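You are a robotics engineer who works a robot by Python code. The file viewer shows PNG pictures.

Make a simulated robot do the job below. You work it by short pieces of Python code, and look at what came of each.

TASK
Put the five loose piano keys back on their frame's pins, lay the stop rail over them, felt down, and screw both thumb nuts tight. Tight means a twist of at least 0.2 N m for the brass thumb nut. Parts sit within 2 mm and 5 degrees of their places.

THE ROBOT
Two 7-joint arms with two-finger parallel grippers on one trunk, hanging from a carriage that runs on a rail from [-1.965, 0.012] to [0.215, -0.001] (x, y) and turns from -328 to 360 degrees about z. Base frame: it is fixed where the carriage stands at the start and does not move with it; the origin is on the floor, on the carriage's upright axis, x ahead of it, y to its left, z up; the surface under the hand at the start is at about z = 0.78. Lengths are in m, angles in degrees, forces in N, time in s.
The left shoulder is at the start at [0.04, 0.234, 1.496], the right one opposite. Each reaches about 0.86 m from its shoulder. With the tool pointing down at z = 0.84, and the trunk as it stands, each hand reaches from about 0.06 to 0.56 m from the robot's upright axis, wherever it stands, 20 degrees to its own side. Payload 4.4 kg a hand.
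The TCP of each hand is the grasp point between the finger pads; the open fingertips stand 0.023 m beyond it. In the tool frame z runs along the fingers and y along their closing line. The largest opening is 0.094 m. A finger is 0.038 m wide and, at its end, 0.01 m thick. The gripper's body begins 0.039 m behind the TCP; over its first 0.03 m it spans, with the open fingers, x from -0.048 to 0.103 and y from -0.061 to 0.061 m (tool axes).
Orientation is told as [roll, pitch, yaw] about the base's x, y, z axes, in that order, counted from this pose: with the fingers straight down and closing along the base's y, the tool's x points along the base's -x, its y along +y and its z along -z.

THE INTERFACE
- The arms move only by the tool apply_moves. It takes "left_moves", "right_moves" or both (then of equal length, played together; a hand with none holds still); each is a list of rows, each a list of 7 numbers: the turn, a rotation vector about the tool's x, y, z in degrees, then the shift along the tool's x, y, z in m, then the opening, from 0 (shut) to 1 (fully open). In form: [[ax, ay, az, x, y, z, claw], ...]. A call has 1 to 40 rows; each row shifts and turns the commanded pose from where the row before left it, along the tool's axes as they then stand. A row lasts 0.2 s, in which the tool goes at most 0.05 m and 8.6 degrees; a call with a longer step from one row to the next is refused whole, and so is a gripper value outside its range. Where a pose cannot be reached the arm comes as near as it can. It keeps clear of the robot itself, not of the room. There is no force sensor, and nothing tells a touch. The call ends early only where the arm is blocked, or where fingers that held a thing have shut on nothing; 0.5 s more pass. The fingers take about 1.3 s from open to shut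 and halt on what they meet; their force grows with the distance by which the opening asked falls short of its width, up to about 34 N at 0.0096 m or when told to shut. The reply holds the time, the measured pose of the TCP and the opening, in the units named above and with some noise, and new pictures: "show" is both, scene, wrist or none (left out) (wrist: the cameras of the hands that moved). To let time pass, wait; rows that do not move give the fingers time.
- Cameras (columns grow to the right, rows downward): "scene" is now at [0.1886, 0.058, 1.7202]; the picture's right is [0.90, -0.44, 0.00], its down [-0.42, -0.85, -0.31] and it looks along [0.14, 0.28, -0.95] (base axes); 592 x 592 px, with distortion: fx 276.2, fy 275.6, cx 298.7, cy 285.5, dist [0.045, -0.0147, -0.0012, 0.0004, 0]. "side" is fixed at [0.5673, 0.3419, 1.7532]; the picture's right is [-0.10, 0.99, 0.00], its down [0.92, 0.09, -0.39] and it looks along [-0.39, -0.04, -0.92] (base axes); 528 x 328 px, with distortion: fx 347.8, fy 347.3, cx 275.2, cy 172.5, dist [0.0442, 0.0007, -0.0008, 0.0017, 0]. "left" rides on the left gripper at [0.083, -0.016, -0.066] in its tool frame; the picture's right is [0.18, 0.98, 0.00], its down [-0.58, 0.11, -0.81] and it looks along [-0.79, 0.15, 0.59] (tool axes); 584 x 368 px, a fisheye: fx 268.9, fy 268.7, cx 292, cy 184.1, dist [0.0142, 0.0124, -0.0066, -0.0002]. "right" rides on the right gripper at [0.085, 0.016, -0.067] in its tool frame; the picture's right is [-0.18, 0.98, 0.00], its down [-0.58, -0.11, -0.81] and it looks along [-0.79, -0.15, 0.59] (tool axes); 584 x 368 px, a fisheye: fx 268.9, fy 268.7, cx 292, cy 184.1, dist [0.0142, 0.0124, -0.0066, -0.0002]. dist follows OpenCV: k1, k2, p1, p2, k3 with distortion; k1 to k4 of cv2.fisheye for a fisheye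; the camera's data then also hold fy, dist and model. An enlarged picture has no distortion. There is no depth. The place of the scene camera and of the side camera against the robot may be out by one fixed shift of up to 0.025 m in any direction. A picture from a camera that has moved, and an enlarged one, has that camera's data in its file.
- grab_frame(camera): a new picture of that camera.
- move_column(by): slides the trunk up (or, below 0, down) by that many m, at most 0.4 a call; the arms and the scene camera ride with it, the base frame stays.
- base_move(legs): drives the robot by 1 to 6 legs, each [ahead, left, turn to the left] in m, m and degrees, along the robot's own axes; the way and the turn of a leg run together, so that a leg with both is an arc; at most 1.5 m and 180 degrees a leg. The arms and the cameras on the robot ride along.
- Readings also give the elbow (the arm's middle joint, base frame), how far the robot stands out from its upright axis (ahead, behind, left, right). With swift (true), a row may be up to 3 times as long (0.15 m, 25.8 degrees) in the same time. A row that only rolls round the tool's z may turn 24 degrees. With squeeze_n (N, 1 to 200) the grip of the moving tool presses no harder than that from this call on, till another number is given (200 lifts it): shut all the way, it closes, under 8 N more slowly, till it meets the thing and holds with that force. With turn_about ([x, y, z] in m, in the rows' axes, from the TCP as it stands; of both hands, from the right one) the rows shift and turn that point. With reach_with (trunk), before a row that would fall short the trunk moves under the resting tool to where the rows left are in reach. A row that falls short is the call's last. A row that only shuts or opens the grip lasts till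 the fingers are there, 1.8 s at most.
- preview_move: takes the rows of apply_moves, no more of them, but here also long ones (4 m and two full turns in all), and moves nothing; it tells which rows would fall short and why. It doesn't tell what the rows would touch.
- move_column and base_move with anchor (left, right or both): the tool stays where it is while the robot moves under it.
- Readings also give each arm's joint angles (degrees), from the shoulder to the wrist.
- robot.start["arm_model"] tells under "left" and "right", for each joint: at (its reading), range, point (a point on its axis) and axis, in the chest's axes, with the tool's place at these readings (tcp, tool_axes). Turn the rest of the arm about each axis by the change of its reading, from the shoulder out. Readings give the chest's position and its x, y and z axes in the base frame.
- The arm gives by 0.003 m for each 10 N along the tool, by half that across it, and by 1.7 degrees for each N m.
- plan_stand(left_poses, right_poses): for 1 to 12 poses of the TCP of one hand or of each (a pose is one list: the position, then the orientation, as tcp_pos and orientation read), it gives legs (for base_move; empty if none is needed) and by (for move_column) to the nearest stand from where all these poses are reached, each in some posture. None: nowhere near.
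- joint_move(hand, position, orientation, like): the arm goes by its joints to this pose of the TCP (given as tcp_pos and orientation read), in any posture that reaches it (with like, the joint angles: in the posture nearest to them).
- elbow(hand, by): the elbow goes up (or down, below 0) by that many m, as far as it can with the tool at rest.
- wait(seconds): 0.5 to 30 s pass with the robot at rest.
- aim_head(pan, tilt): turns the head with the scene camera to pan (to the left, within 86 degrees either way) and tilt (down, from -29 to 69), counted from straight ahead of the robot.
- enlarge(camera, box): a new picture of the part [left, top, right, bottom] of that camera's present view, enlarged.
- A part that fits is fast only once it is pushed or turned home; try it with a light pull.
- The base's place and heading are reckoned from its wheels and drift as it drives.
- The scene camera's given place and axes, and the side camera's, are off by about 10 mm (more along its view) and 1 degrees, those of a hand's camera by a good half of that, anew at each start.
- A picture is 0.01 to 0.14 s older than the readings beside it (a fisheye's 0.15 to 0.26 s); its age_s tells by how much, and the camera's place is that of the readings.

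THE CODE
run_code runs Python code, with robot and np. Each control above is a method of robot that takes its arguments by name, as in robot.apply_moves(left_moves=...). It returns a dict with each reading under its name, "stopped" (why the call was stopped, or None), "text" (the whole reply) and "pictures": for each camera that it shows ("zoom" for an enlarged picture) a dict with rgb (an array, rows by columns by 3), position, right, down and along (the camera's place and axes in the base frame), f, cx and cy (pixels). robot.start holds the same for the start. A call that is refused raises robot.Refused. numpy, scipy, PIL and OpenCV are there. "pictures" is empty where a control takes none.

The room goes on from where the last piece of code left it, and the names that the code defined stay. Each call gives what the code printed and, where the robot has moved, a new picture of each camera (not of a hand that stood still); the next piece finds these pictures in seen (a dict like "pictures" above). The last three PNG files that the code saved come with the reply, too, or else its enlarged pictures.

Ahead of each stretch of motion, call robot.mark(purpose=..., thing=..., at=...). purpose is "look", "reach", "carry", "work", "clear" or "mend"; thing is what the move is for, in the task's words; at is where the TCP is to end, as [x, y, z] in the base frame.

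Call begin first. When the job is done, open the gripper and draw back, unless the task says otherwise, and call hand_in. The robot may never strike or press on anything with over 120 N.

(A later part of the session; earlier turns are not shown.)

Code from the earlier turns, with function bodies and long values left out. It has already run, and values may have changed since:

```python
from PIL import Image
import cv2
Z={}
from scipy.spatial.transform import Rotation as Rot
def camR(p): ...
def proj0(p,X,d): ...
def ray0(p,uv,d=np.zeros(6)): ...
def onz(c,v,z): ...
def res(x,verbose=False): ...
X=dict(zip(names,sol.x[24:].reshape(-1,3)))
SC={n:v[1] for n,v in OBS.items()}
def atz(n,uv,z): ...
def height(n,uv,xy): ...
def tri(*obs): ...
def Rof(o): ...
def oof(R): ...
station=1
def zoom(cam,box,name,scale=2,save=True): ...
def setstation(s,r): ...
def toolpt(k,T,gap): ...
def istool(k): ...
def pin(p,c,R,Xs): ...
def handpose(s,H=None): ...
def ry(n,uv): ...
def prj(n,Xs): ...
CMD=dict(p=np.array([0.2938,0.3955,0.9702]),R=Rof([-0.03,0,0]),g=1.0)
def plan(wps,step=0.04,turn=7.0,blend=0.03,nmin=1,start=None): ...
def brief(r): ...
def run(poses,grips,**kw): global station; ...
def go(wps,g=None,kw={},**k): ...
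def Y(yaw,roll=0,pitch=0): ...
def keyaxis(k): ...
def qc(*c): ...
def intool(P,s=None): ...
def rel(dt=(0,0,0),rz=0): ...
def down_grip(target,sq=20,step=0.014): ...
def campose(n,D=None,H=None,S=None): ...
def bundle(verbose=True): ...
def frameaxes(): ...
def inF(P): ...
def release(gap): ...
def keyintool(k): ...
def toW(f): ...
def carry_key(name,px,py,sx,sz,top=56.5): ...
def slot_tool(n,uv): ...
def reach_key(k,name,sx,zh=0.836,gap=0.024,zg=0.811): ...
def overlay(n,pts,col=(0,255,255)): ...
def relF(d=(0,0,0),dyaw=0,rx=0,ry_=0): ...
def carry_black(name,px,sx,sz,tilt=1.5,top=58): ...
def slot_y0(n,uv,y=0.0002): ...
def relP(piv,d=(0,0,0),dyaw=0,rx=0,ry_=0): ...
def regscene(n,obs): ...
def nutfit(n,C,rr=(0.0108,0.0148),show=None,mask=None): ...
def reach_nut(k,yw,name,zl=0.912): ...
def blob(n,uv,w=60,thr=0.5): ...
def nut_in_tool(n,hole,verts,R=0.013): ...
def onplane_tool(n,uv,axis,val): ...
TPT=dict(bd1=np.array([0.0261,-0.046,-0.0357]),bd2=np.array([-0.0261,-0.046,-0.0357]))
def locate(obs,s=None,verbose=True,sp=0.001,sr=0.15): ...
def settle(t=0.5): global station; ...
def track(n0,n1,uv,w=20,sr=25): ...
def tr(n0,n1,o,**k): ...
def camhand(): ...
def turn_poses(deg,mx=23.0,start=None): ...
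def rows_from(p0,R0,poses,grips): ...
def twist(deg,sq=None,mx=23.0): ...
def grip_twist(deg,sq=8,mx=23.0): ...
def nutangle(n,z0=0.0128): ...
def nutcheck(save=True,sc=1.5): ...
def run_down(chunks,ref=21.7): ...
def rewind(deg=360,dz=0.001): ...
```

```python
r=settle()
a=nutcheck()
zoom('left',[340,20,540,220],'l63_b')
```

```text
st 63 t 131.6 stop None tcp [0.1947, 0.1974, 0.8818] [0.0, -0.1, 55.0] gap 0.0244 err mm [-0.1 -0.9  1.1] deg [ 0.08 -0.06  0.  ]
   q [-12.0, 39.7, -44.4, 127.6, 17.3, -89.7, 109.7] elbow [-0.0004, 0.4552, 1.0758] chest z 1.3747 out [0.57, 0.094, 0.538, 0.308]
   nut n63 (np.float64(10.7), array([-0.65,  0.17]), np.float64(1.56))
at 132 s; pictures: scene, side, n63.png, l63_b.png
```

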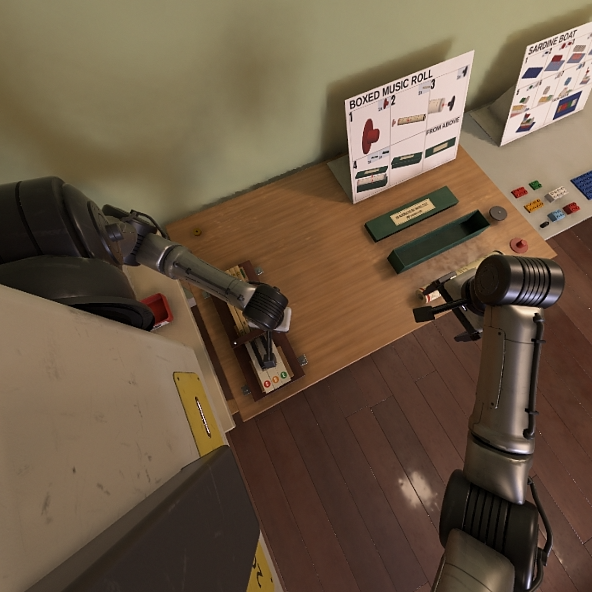

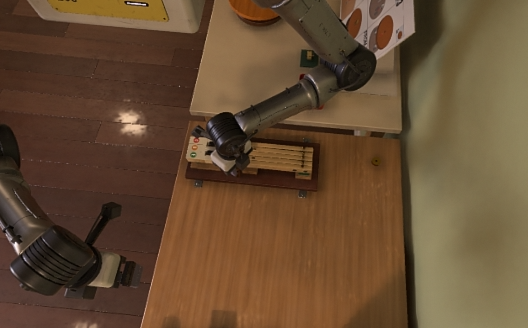

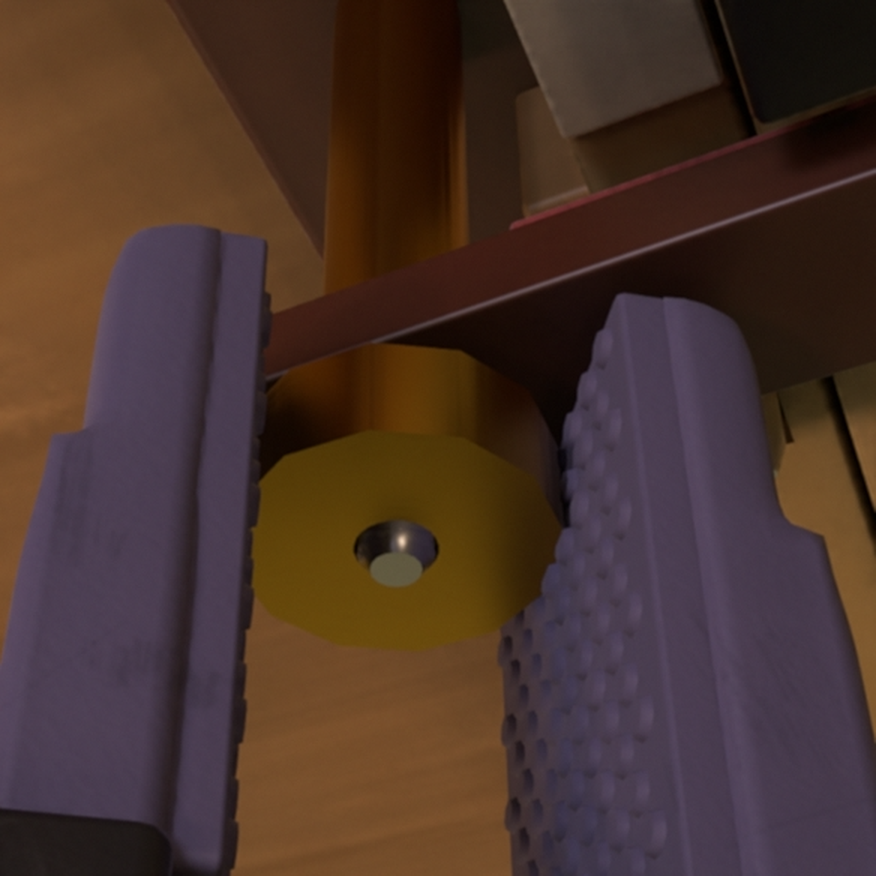

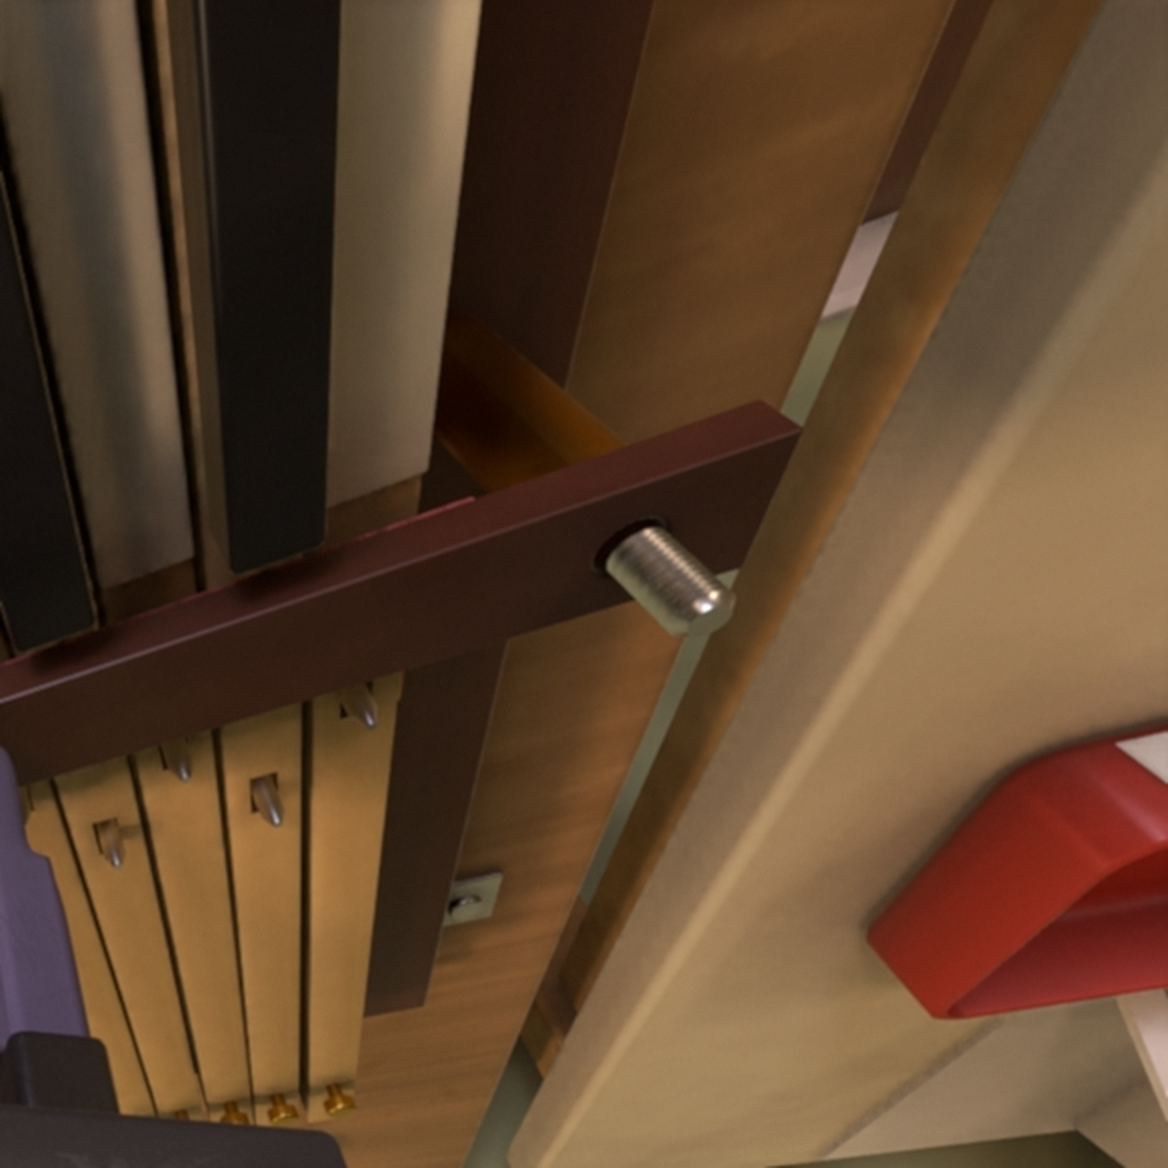

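```python
def yawshift(n0,n1):
    """hand turn about tool z (deg, clockwise +) between two hand pictures, from static features"""
    a=cv2.cvtColor(Z[n0]['rgb'],cv2.COLOR_RGB2GRAY); b=cv2.cvtColor(Z[n1]['rgb'],cv2.COLOR_RGB2GRAY)
    out=[]
    for k,uv in YF.items():
        d,q=track(n0,n1,uv,w=10,sr=75)
        zt=(HZ-inF(X[k])[2])/1000
        p0=onz(*slot_tool(n0,uv),zt); p1=onz(*slot_tool(n1,np.array(uv)+d),zt)
        out.append((k,round(float(np.degrees(np.arctan2(p0[1],p0[0])-np.arctan2(p1[1],p1[0]))),2),round(q,2)))
    return out
YF=dict(P1=(708,617),tC=(369,722),t1=(277,822),t2=(115,863),br4=(464,905)); HZ=62.3
r=twist(8,sq=16,mx=3)
r=settle()
a=nutcheck(); zoom('left',[340,20,540,220],'l65_b',save=False); print(yawshift('l63_b','l65_b'),camhand())
```

```text
st 64 t 132.7 stop None tcp [0.1945, 0.1974, 0.8818] [-0.1, -0.1, 47.8] gap 0.0235 err mm [-0.3 -0.9  1.1] deg [ 0.01 -0.14  0.8 ]
   q [-10.5, 40.9, -46.4, 127.6, 18.0, -89.0, 104.2] elbow [0.0062, 0.4634, 1.0797] chest z 1.3746 out [0.57, 0.094, 0.543, 0.308]
st 65 t 133.2 stop None tcp [0.1945, 0.1974, 0.8818] [-0.1, -0.1, 47.6] gap 0.0235 err mm [-0.3 -0.9  1.1] deg [ 0.01 -0.14  0.6 ]
   q [-10.4, 41.0, -46.5, 127.6, 18.1, -89.0, 104.1] elbow [0.0056, 0.4624, 1.0785] chest z 1.3747 out [0.57, 0.094, 0.543, 0.308]
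   nut n65 (np.float64(5.7), array([-0.77,  0.14]), np.float64(1.54))
[('P1', 7.59, 0.94), ('tC', 7.22, 0.97), ('t1', 7.32, 0.96), ('t2', 7.35, 0.91), ('br4', 7.31, 0.88)] (array([ 53.36, -25.97,  63.5 ]), array([-0.04, -0.18, 47.54]))
at 133 s; pictures: scene, left, side, n65.png
```

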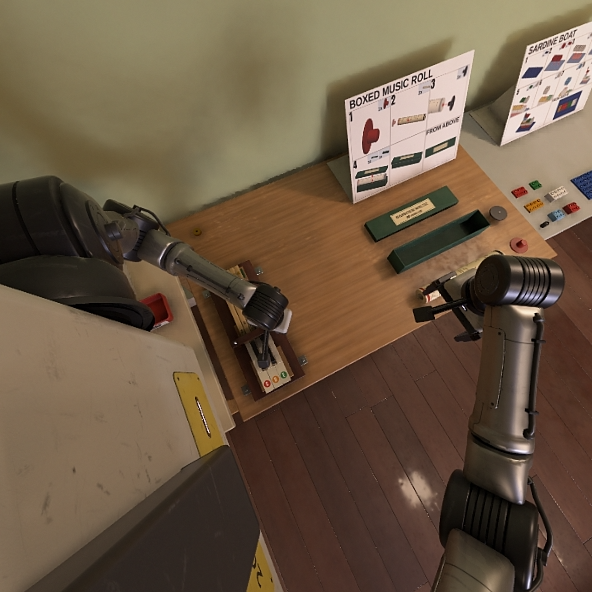

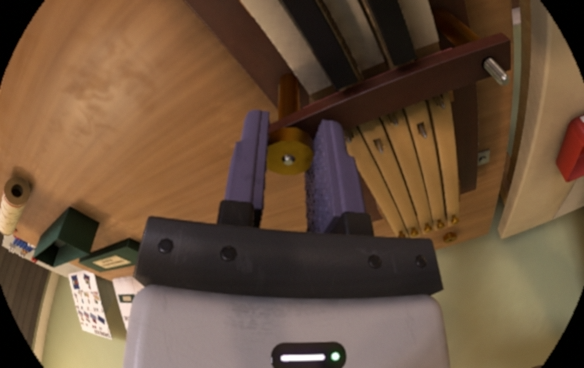

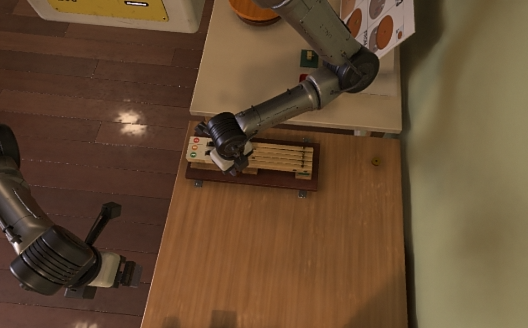

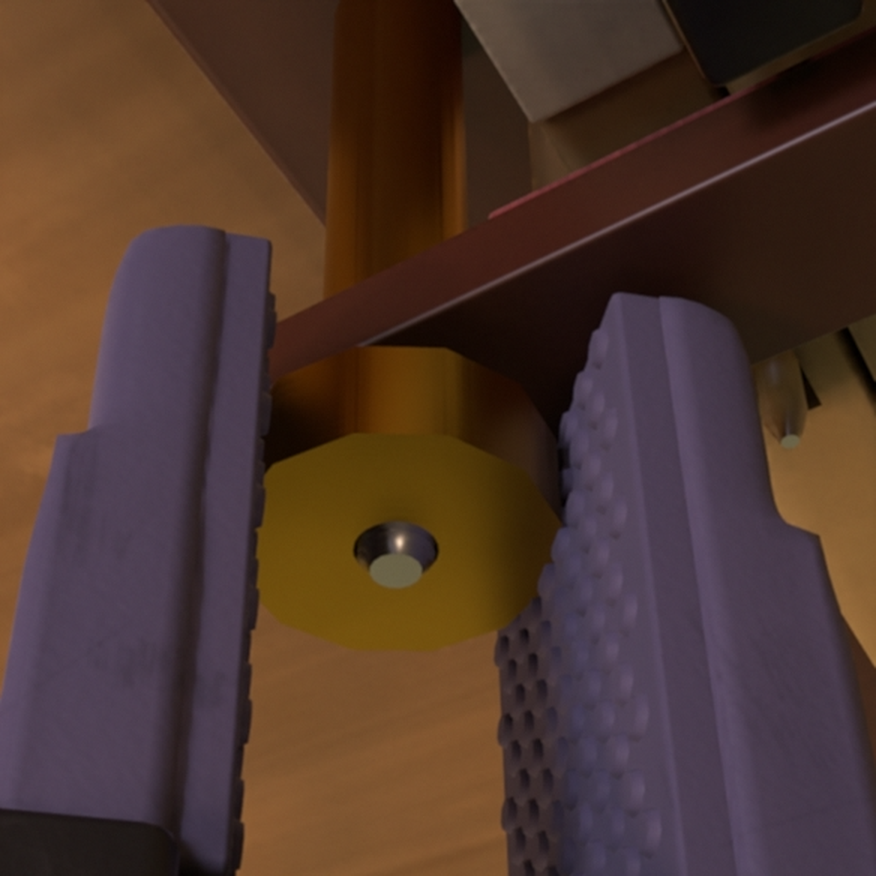

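```python
r=twist(2.5,mx=3)
r=settle()
a=nutcheck(save=False); zoom('left',[340,20,540,220],'l67_b')
YF={k:np.array(u)+track('l63_b','l65_b',u,w=10,sr=75)[0] for k,u in YF.items()}
print(yawshift('l65_b','l67_b'),camhand())
```

```text
st 66 t 133.8 stop None tcp [0.1946, 0.1975, 0.8818] [-0.1, -0.1, 45.6] gap 0.0236 err mm [-0.2 -0.8  1.1] deg [ 0.   -0.14  1.1 ]
   q [-10.0, 41.3, -47.0, 127.6, 18.4, -88.8, 102.5] elbow [0.0093, 0.466, 1.0794] chest z 1.3746 out [0.57, 0.094, 0.545, 0.308]
st 67 t 134.3 stop None tcp [0.1946, 0.1976, 0.8818] [-0.2, 0.0, 45.4] gap 0.0236 err mm [-0.2 -0.7  1.1] deg [-0.14 -0.14  0.9 ]
   q [-10.0, 41.4, -47.0, 127.6, 18.5, -88.7, 102.3] elbow [0.0095, 0.4676, 1.0807] chest z 1.3747 out [0.57, 0.094, 0.545, 0.308]
   nut n67 (np.float64(5.0), array([-0.62,  0.12]), np.float64(1.53))
[('P1', 2.44, 0.99), ('tC', 2.33, 0.95), ('t1', 2.32, 0.98), ('t2', 2.53, 0.96), ('br4', 2.21, 0.97)] (array([ 52.97, -24.35,  62.28]), array([-0.2 , -0.06, 45.23]))
at 134 s; pictures: scene, side, l67_b.png
```

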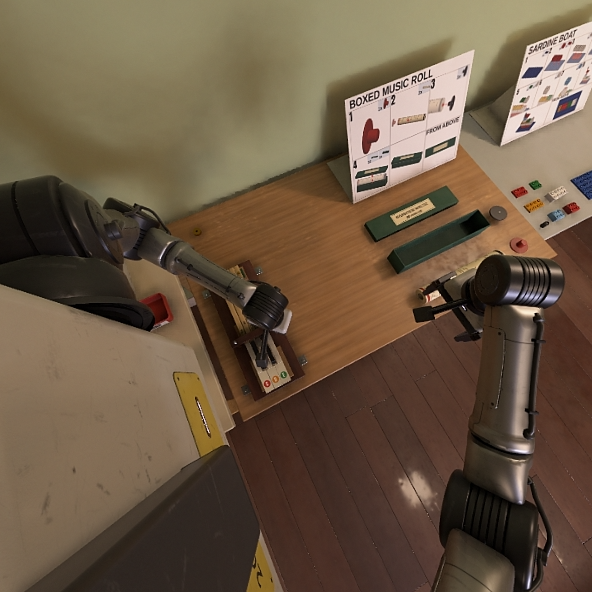

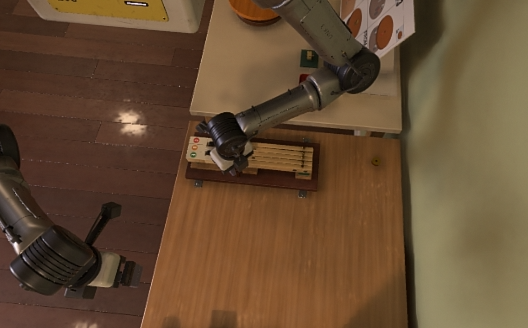

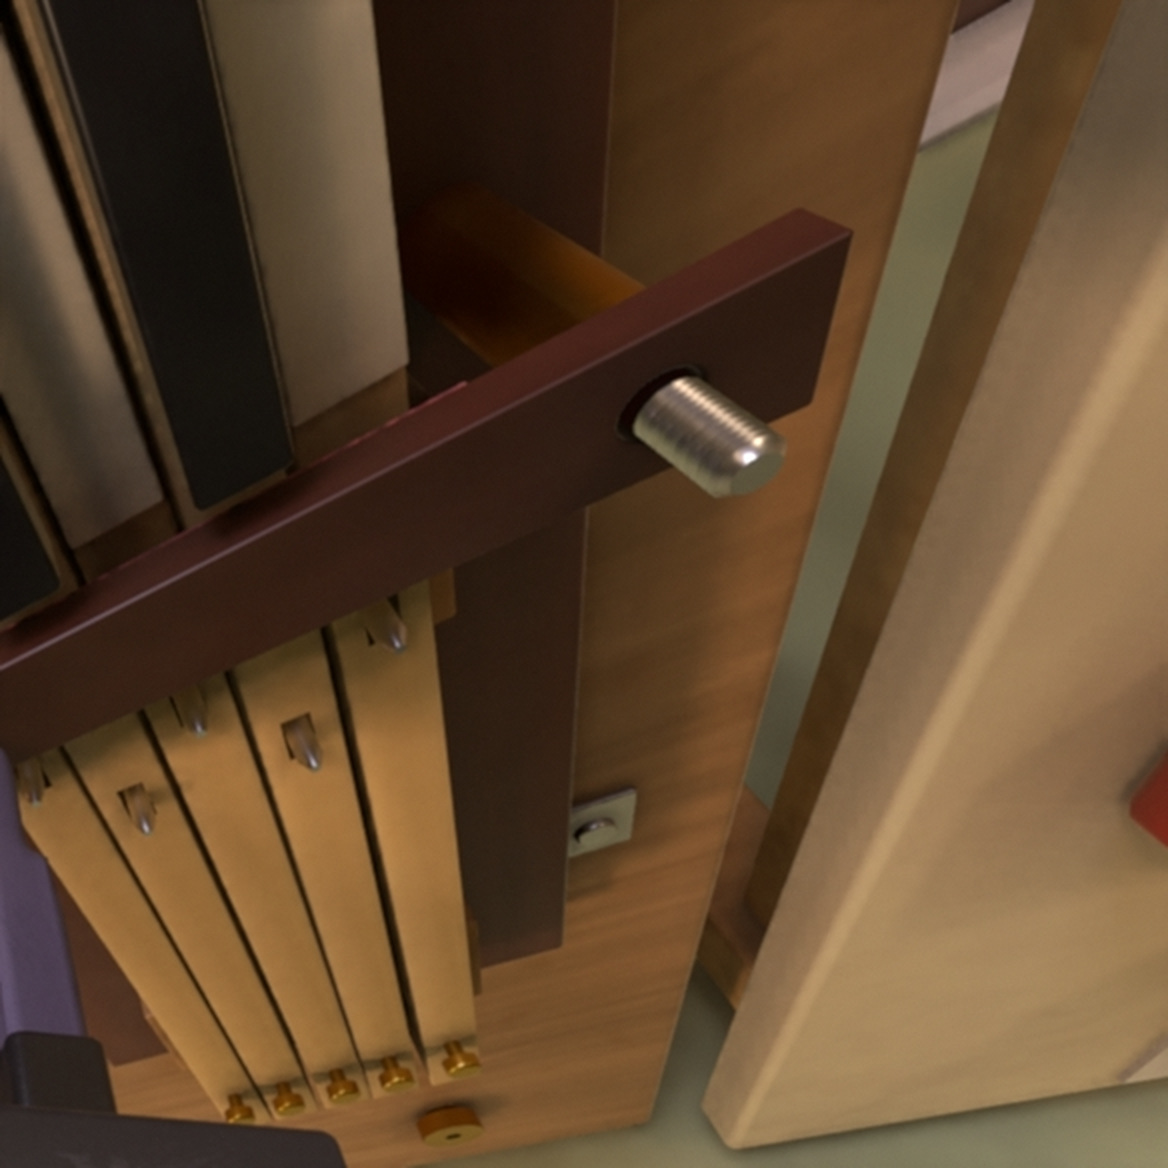

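```python
robot.mark(purpose='clear',thing='first thumb nut',at=[float(CMD['p'][0]),float(CMD['p'][1]),0.908])
r=release(0.034)
a=nutcheck(); zoom('left',[340,20,540,220],'l68_b',save=False)
YF=dict(P1=(756,471),tC=(397,645),t1=(312,766),t2=(144,831),br4=(594,832))
print(yawshift('l67_b','l68_b'),camhand())
zoom('side',[335,148,405,192],'d68_n',2); overlay('d68_n',[X['N1']])
```

```text
st 68 t 135.5 stop None tcp [0.1947, 0.1978, 0.8817] [-0.1, 0.0, 44.9] gap 0.0336 err mm [-0.1 -0.5  1. ] deg [-0.07 -0.07  0.4 ]
   q [-9.2, 41.9, -48.0, 127.6, 18.8, -88.5, 102.6] elbow [0.0137, 0.4661, 1.0785] chest z 1.3744 out [0.57, 0.094, 0.548, 0.308]
   nut n68 (np.float64(5.0), array([-0.21,  0.03]), np.float64(1.47))
[('P1', 0.84, 1.0), ('tC', 0.84, 0.94), ('t1', 0.88, 0.98), ('t2', 1.16, 0.97), ('br4', 0.71, 0.97)] (array([ 52.61, -24.19,  63.01]), array([-0.12, -0.07, 44.74]))
at 136 s; pictures: scene, left, side, n68.png, d68_n.png
```

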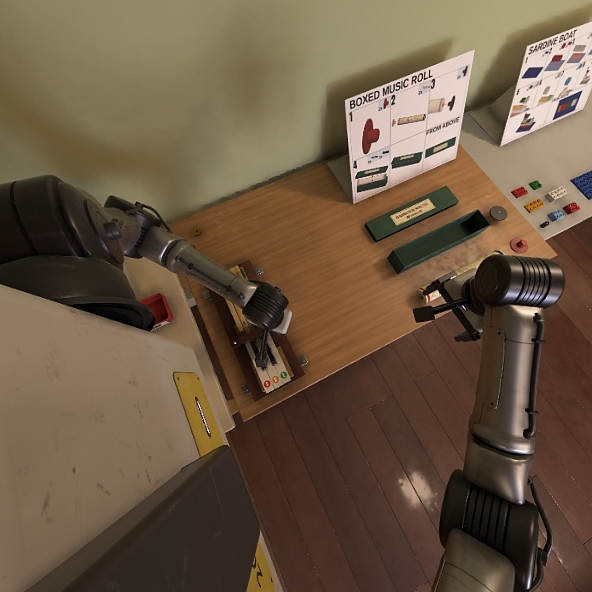

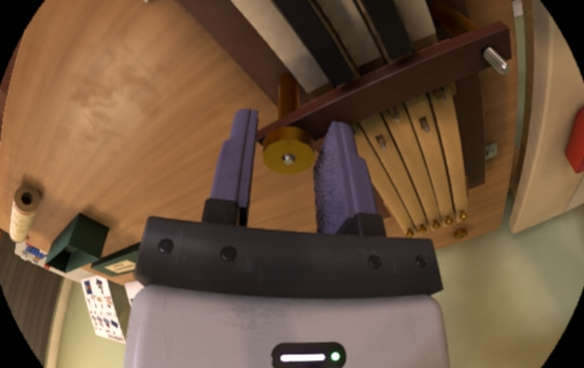

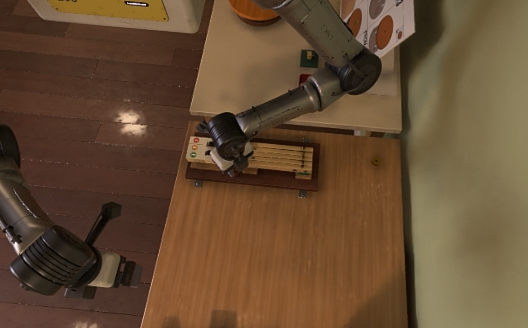

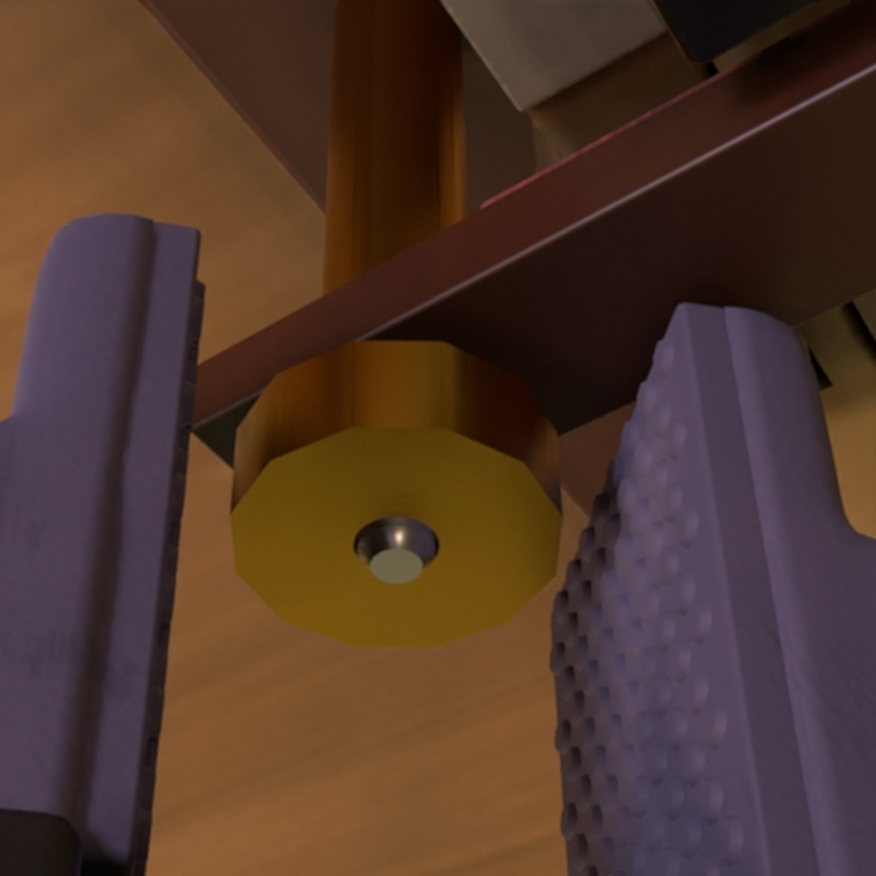

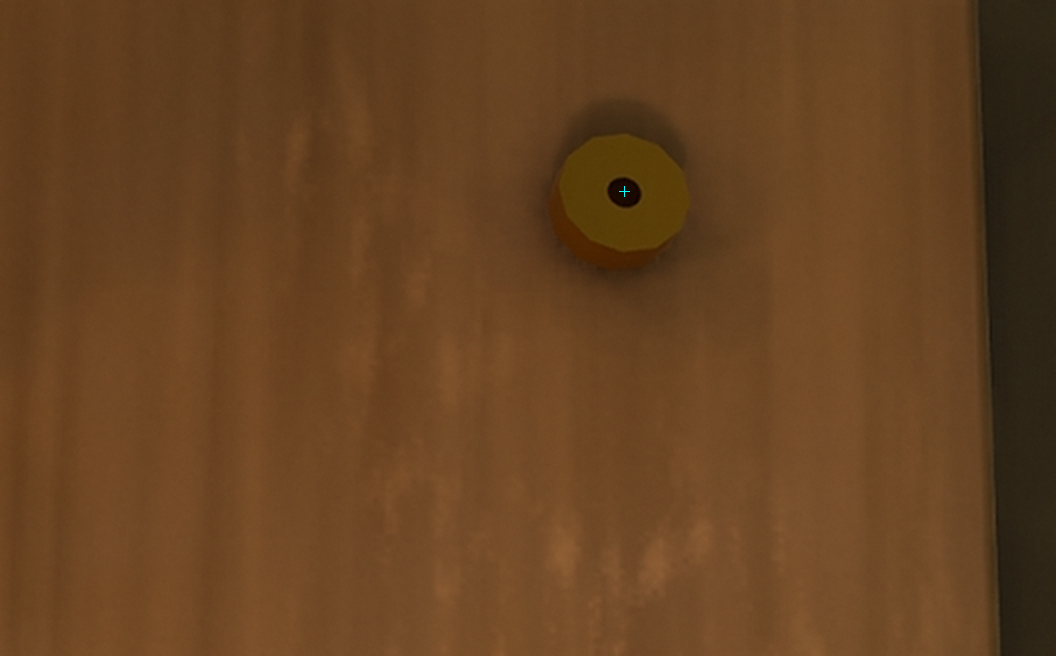

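```python
g=X['N1']; yw=95.2
robot.mark(purpose='reach',thing='second thumb nut',at=[float(g[0]),float(g[1]),0.805])
poses=plan([([CMD['p'][0],CMD['p'][1],0.91],CMD['R']),([g[0]+0.012,0.52,0.882],Y(yw-3)),([g[0],g[1],0.826],Y(yw))],step=0.035,blend=0.015)
print(robot.preview_move(left_moves=rows_from(CMD['p'],CMD['R'],poses,[0.4]*len(poses)))['text'])
r=run(poses,[0.040/0.094]*len(poses))
r=settle()
zoom('left',[210,50,390,230],'l70_a')
```

```text
every row is in reach
st 69 t 139.2 stop None tcp [0.1061, 0.5974, 0.8279] [-0.1, -0.3, 95.4] gap 0.0397 err mm [-1.8 -0.5  1.9] deg [ 0.31 -0.07  0.2 ]
   q [-39.5, 82.0, -34.3, 92.0, 61.8, -17.8, 117.9] elbow [0.0145, 0.602, 1.3055] chest z 1.3735 out [0.57, 0.094, 0.675, 0.308]
st 70 t 139.7 stop None tcp [0.106, 0.5971, 0.8278] [-0.1, -0.3, 95.4] gap 0.0397 err mm [-1.9 -0.8  1.8] deg [ 0.31 -0.07  0.2 ]
   q [-39.6, 82.0, -34.3, 92.1, 61.5, -17.9, 118.1] elbow [0.0134, 0.6034, 1.3049] chest z 1.3735 out [0.57, 0.094, 0.674, 0.308]
at 140 s; pictures: scene, left, side, l70_a.png
```

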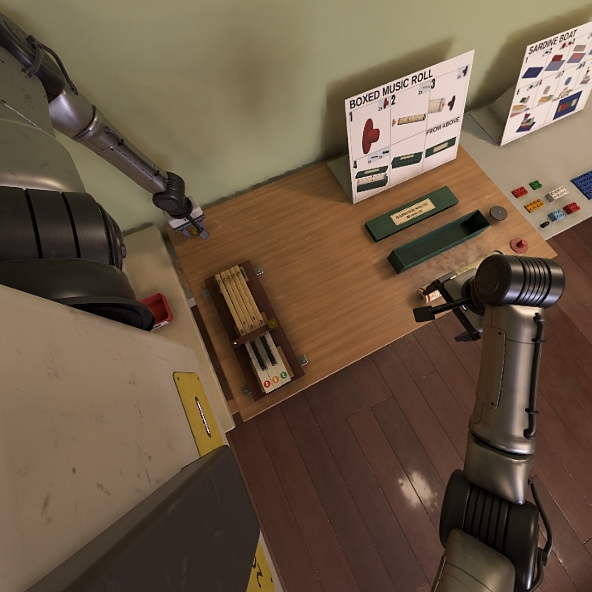

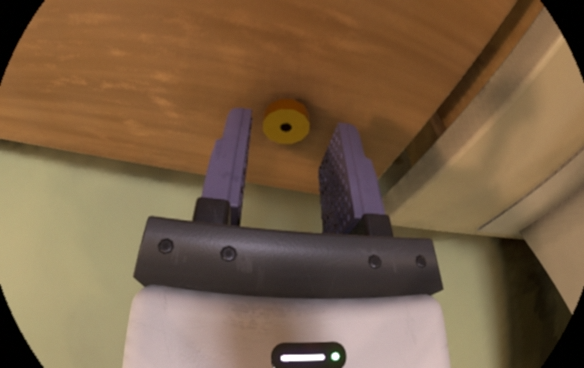

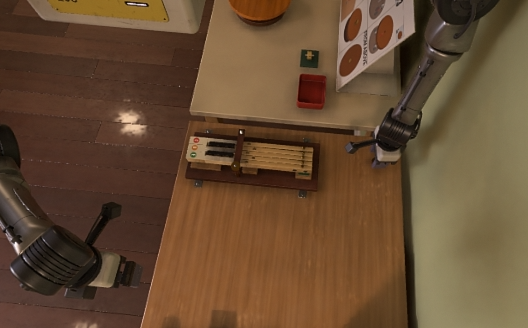

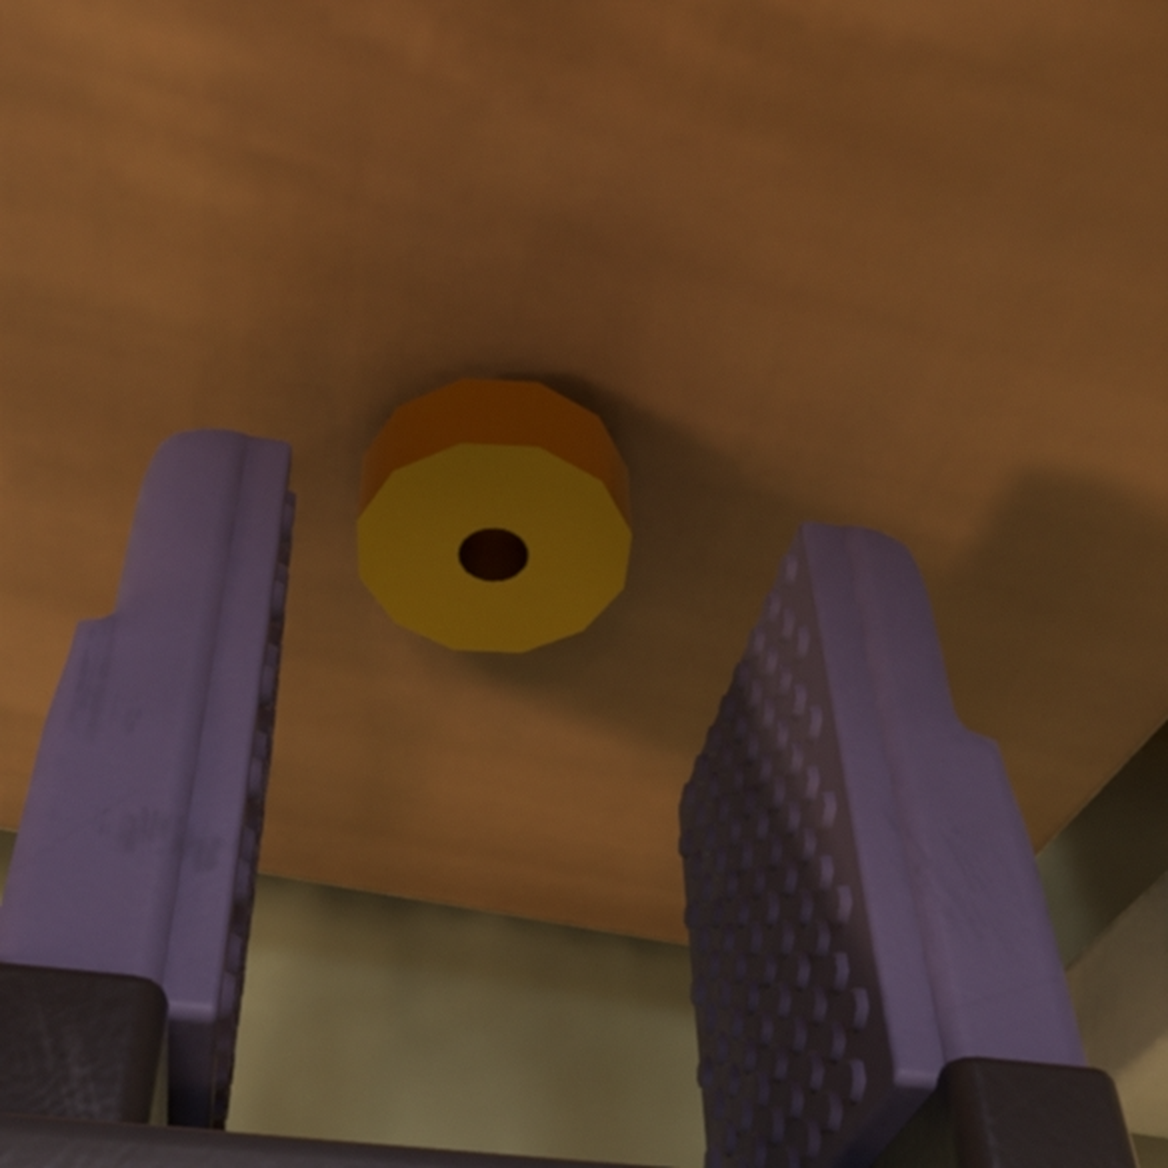

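```python
print(nut_in_tool('l70_a',(493.5,555),[(463,442),(540,447),(604,481),(632,535),(624,590),(393,471),(358,520),(361,578),(452,649),(524,652)]))
q=onz(*slot_tool('l70_a',(493.5,555)),0.0347); print(q*1000)
r=down_grip(rel((q[0],q[1],CMD['p'][2]-0.8043),0.0),sq=15)
nutcheck(save=False)
if r['stopped'] is None and 0.022<r['left_finger_gap']<0.027:
    t=toW((-53.91,-24.16,50.6+4+13+12.5)); NY=100
    robot.mark(purpose='carry',thing='second thumb nut',at=[float(v) for v in toW((-53.91,-24.16,65))])
    p=CMD['p']
    poses=plan([(p+[0,-0.012,0.04],CMD['R']),([0.10,0.46,t[2]+0.002],Y(97)),(t+[0,0,0.010],Y(NY)),(t,Y(NY))],step=0.035,blend=0.025)
    pp=poses+[(t-[0,0,0.016],Y(NY))]; pp+=turn_poses(360,start=pp[-1])
    print(robot.preview_move(left_moves=rows_from(CMD['p'],CMD['R'],pp,[0]*len(pp)))['text'])
    r=run(poses,[0.0]*len(poses)); print([l for l in r['text'].split('\n') if 'allow' in l])
    r=settle()
    zoom('left',[230,80,360,210],'l73_a'); overlay('l73_a',[toW((-53.91,-24.16,36))])
    zoom('left',[60,20,330,230],'l73_b'); overlay('l73_b',[X[k] for k in ('P2','tE','tD','tC','t1','t2','br3','br4')])
    zoom('side',[205,110,275,160],'d73_a',2.5)
```

```text
(array([ 0.3465, -1.5266, 34.4   ]), array([8.4, 8. , 8.2, 8.6, 8.8, 7.4, 8.2, 6.5, 8.5, 6.5]), array([13.0432, 12.9691, 13.0987, 12.9593, 13.1398, 13.0336, 12.9284, 12.8539, 12.9962, 13.0282]))
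[ 0.0809 -1.4815 34.7   ]
st 71 t 142.1 stop None tcp [0.1082, 0.5961, 0.8046] [-0.1, -0.3, 95.4] gap 0.0251 err mm [-1.2 -1.9  0.3] deg [ 0.31 -0.07  0.2 ]
   q [-35.1, 77.0, -35.3, 87.8, 64.4, -20.5, 111.2] elbow [0.0035, 0.5965, 1.2753] chest z 1.3735 out [0.57, 0.094, 0.672, 0.308]
   nut n71 (np.float64(8.3), array([-1.56,  0.21]), np.float64(1.35))
every row is in reach
st 72 t 145.6 stop None tcp [0.0883, 0.1965, 0.8983] [0.1, -0.2, 99.9] gap 0.0251 err mm [ 0.7 -1.8 -0.4] deg [ 0.18  0.13 -0.1 ]
   q [-33.7, 38.5, -39.4, 136.6, 2.8, -87.5, 152.6] elbow [-0.1091, 0.4515, 1.1085] chest z 1.3763 out [0.57, 0.187, 0.533, 0.308]
["left joints allow a turn about the tool's z of: [360.0, -70.0]"]
st 73 t 146.1 stop None tcp [0.088, 0.1966, 0.8984] [0.2, -0.2, 100.0] gap 0.0251 err mm [ 0.4 -1.7 -0.3] deg [0.16 0.23 0.  ]
   q [-33.7, 38.5, -39.4, 136.6, 2.8, -87.5, 152.7] elbow [-0.1091, 0.4515, 1.1085] chest z 1.3763 out [0.57, 0.187, 0.533, 0.308]
at 146 s; pictures: scene, left, side, l73_a.png, l73_b.png, d73_a.png
```

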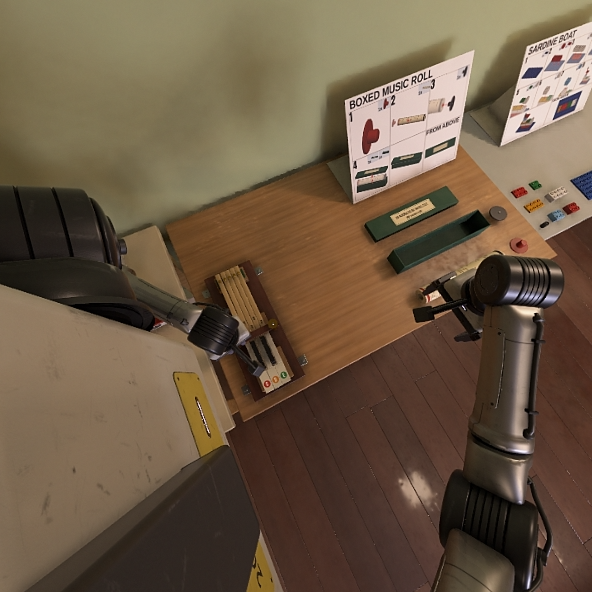

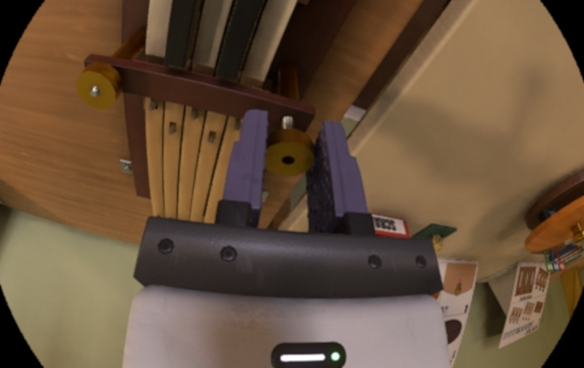

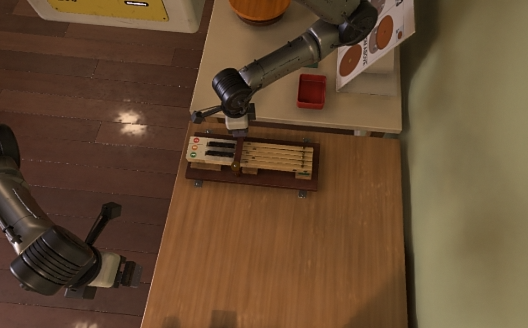

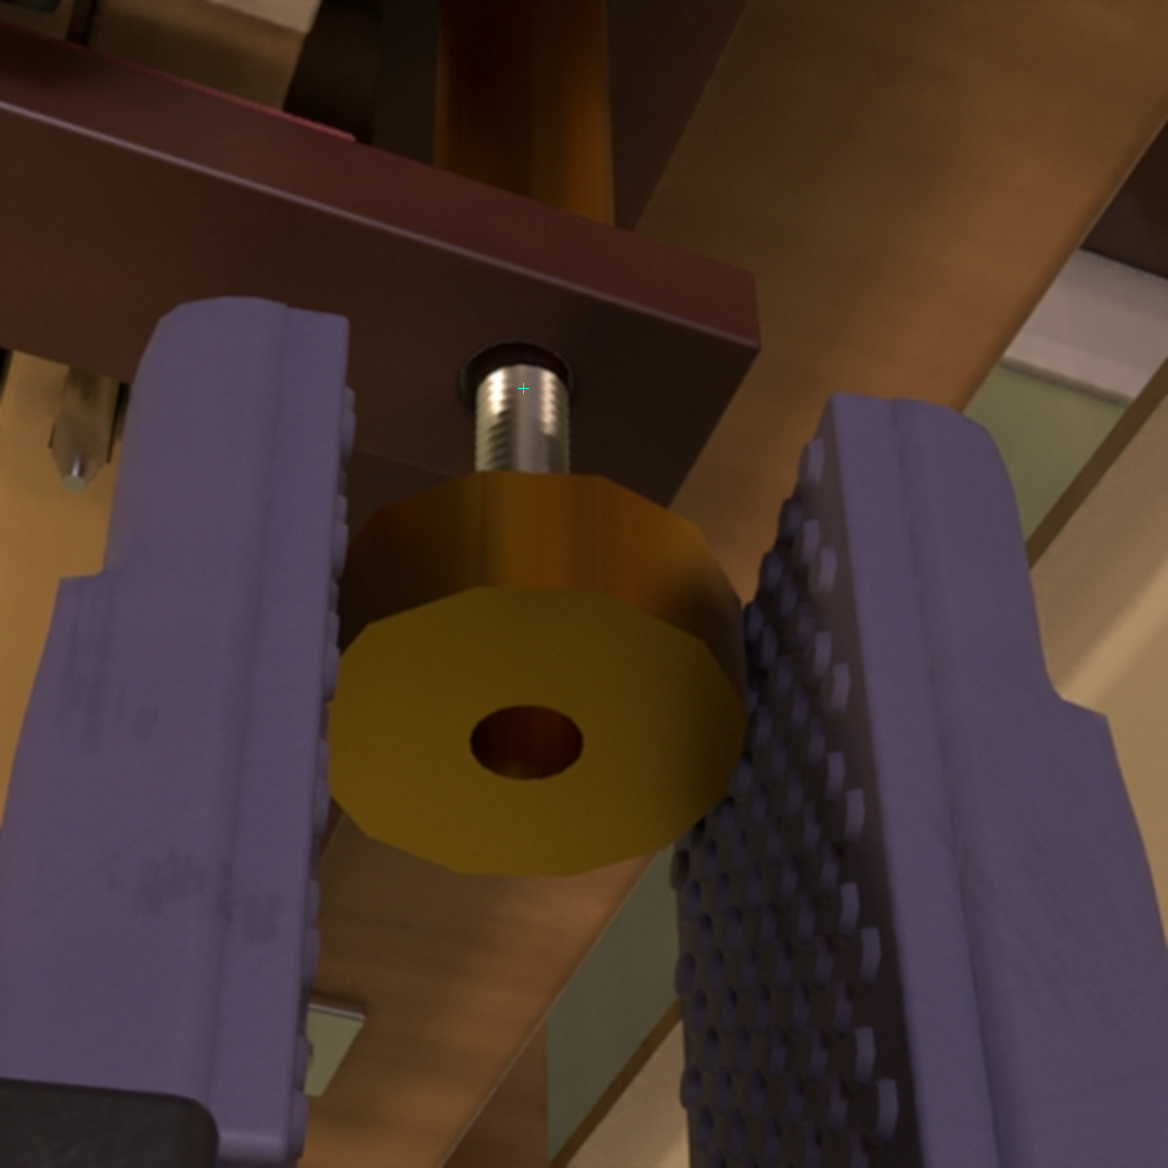

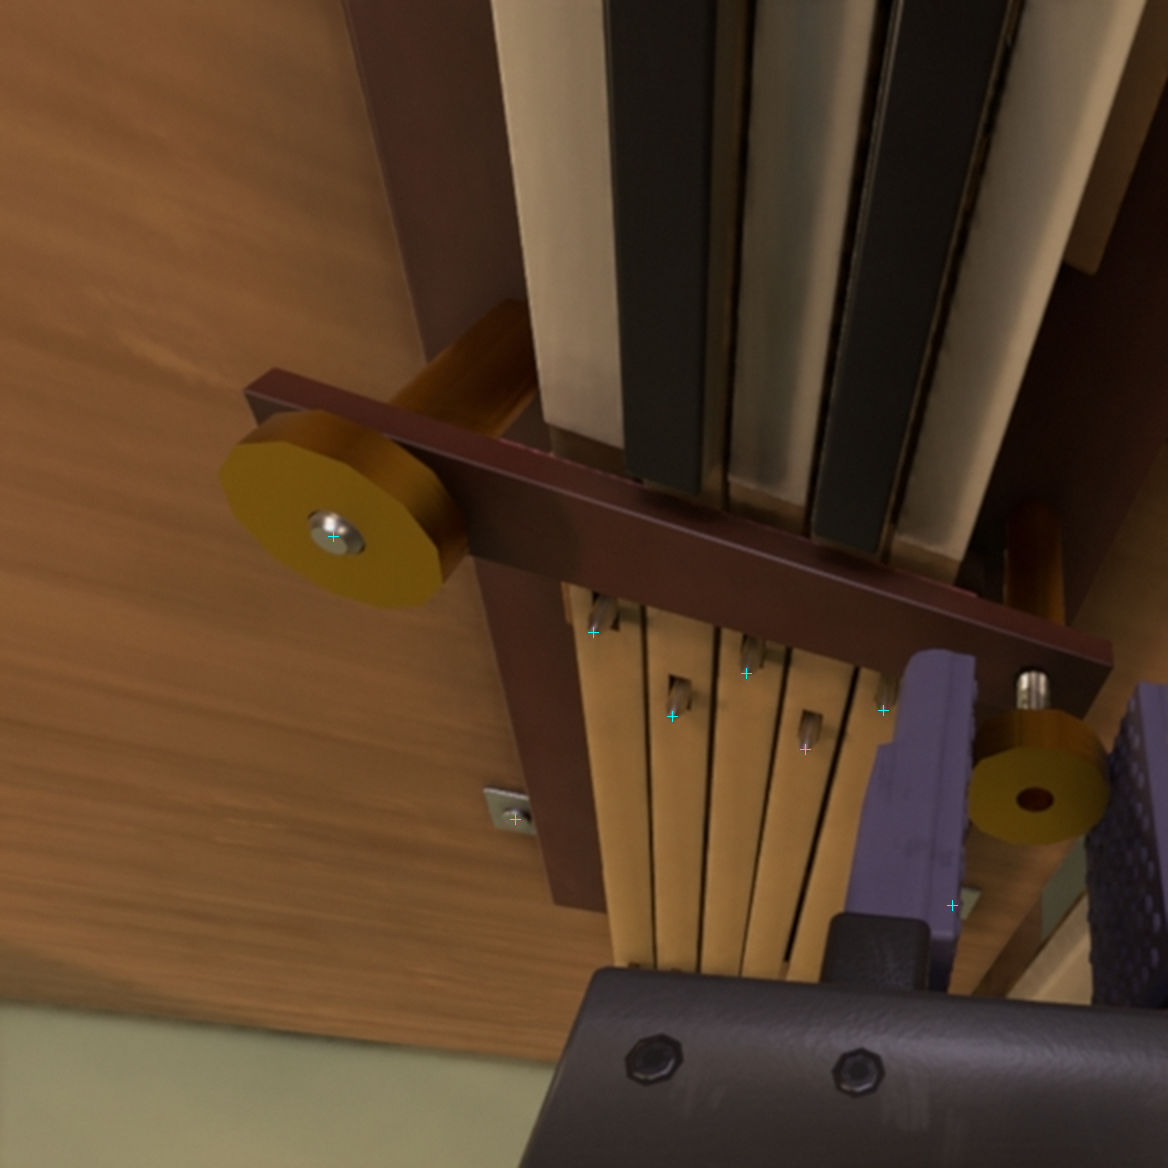

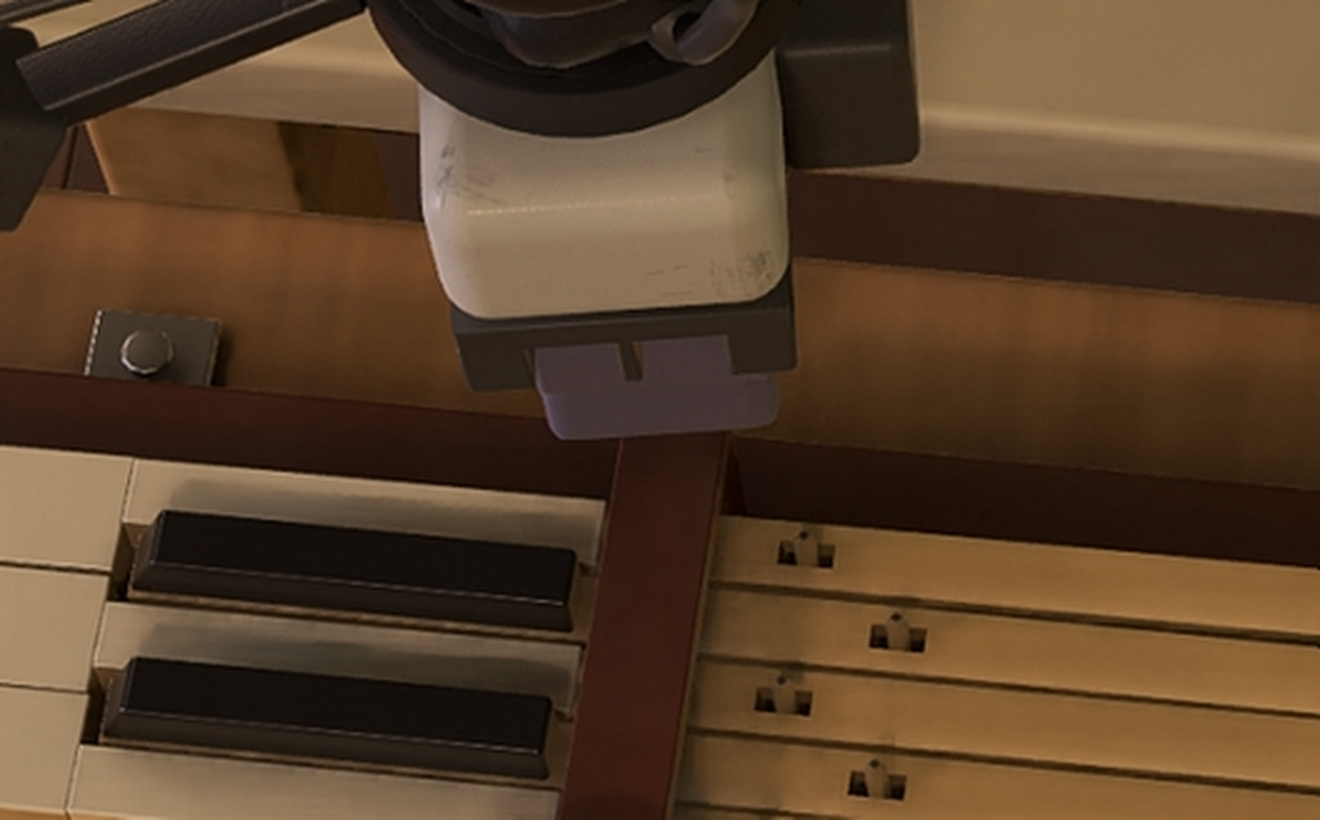

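```python
import inspect
print(station, list(X.keys()), TPT if 'TPT' in globals() else None)
try:
    locate({'l73_a':{'tC':(75,484)},'l73_b':{'P2':(329,540),'tE':(593,630),'t2':(672,715),'tD':(746,672),'t1':(805,748),'tC':(883,709)},'d73_a':{'bd1':(470,393),'bd2':(797,369)}})
except Exception as e:
    import traceback; traceback.print_exc()
print('P1 in tool',intool(X['P1'])*1000)
print('P1 base in tool',intool(toW((-53.91,-24.16,36)))*1000)
for n in ['l73_a']:
    im=Image.fromarray(Z[n]['rgb']); im.resize((int(im.width*SC[n]),int(im.height*SC[n])),Image.LANCZOS).save(n+'.png')
```

```text
73 ['B1c', 'B1s', 'B1t1', 'B1t2', 'B2c', 'B2s', 'B2t1', 'B2t2', 'Cc', 'Cl', 'Cs', 'Ct1', 'Ct2', 'Dc', 'Dh1', 'Dh2', 'Dh3', 'Dh4', 'Dl', 'Ds', 'Dt1', 'Dt2', 'Ec', 'El', 'Es', 'F1', 'F2', 'F3', 'F4', 'G1', 'G2', 'G3', 'G4', 'N1', 'N2', 'P1', 'P2', 'R1', 'R2', 'b1', 'b2', 'bC', 'bD', 'bE', 'br1', 'br2', 'br3', 'f1', 'f2', 'fC', 'fD', 'fE', 't1', 't2', 'tC', 'tD', 'tE', 'br4', 'Et1', 'Et2', 'K1', 'K2', 'K3', 'K4', 'C4s', 'C4l', 'B3s', 'B3t1', 'B3t2', 'Cseat', 'S1', 'Ivo', 'Rco', 'GIvo', 'GRco'] {'bd1': array([ 0.0261, -0.046 , -0.0357]), 'bd2': array([-0.0261, -0.046 , -0.0357])}
l73_a {'tC': [-1.1, -2.5]}
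l73_b {'P2': [2.9, -1.5], 'tE': [-0.3, 1.7], 't2': [-0.5, 0.4], 'tD': [-0.9, 0.8], 't1': [-0.6, 0.4], 'tC': [-1.2, 0.9]}
d73_a {'bd1': [0.3, 0.5], 'bd2': [1.0, 1.3]}
hand in F [-54.04 -26.43  80.02] [-0.02 -0.49 99.91] vs cmd [-0.14 -2.27 -0.08] [ 0.49  0.07 -0.09]
P1 in tool [-1.9504 -0.5241 29.4227]
P1 base in tool [-1.8292 -0.5162 44.039 ]
at 146 s; pictures: l73_a.png
```

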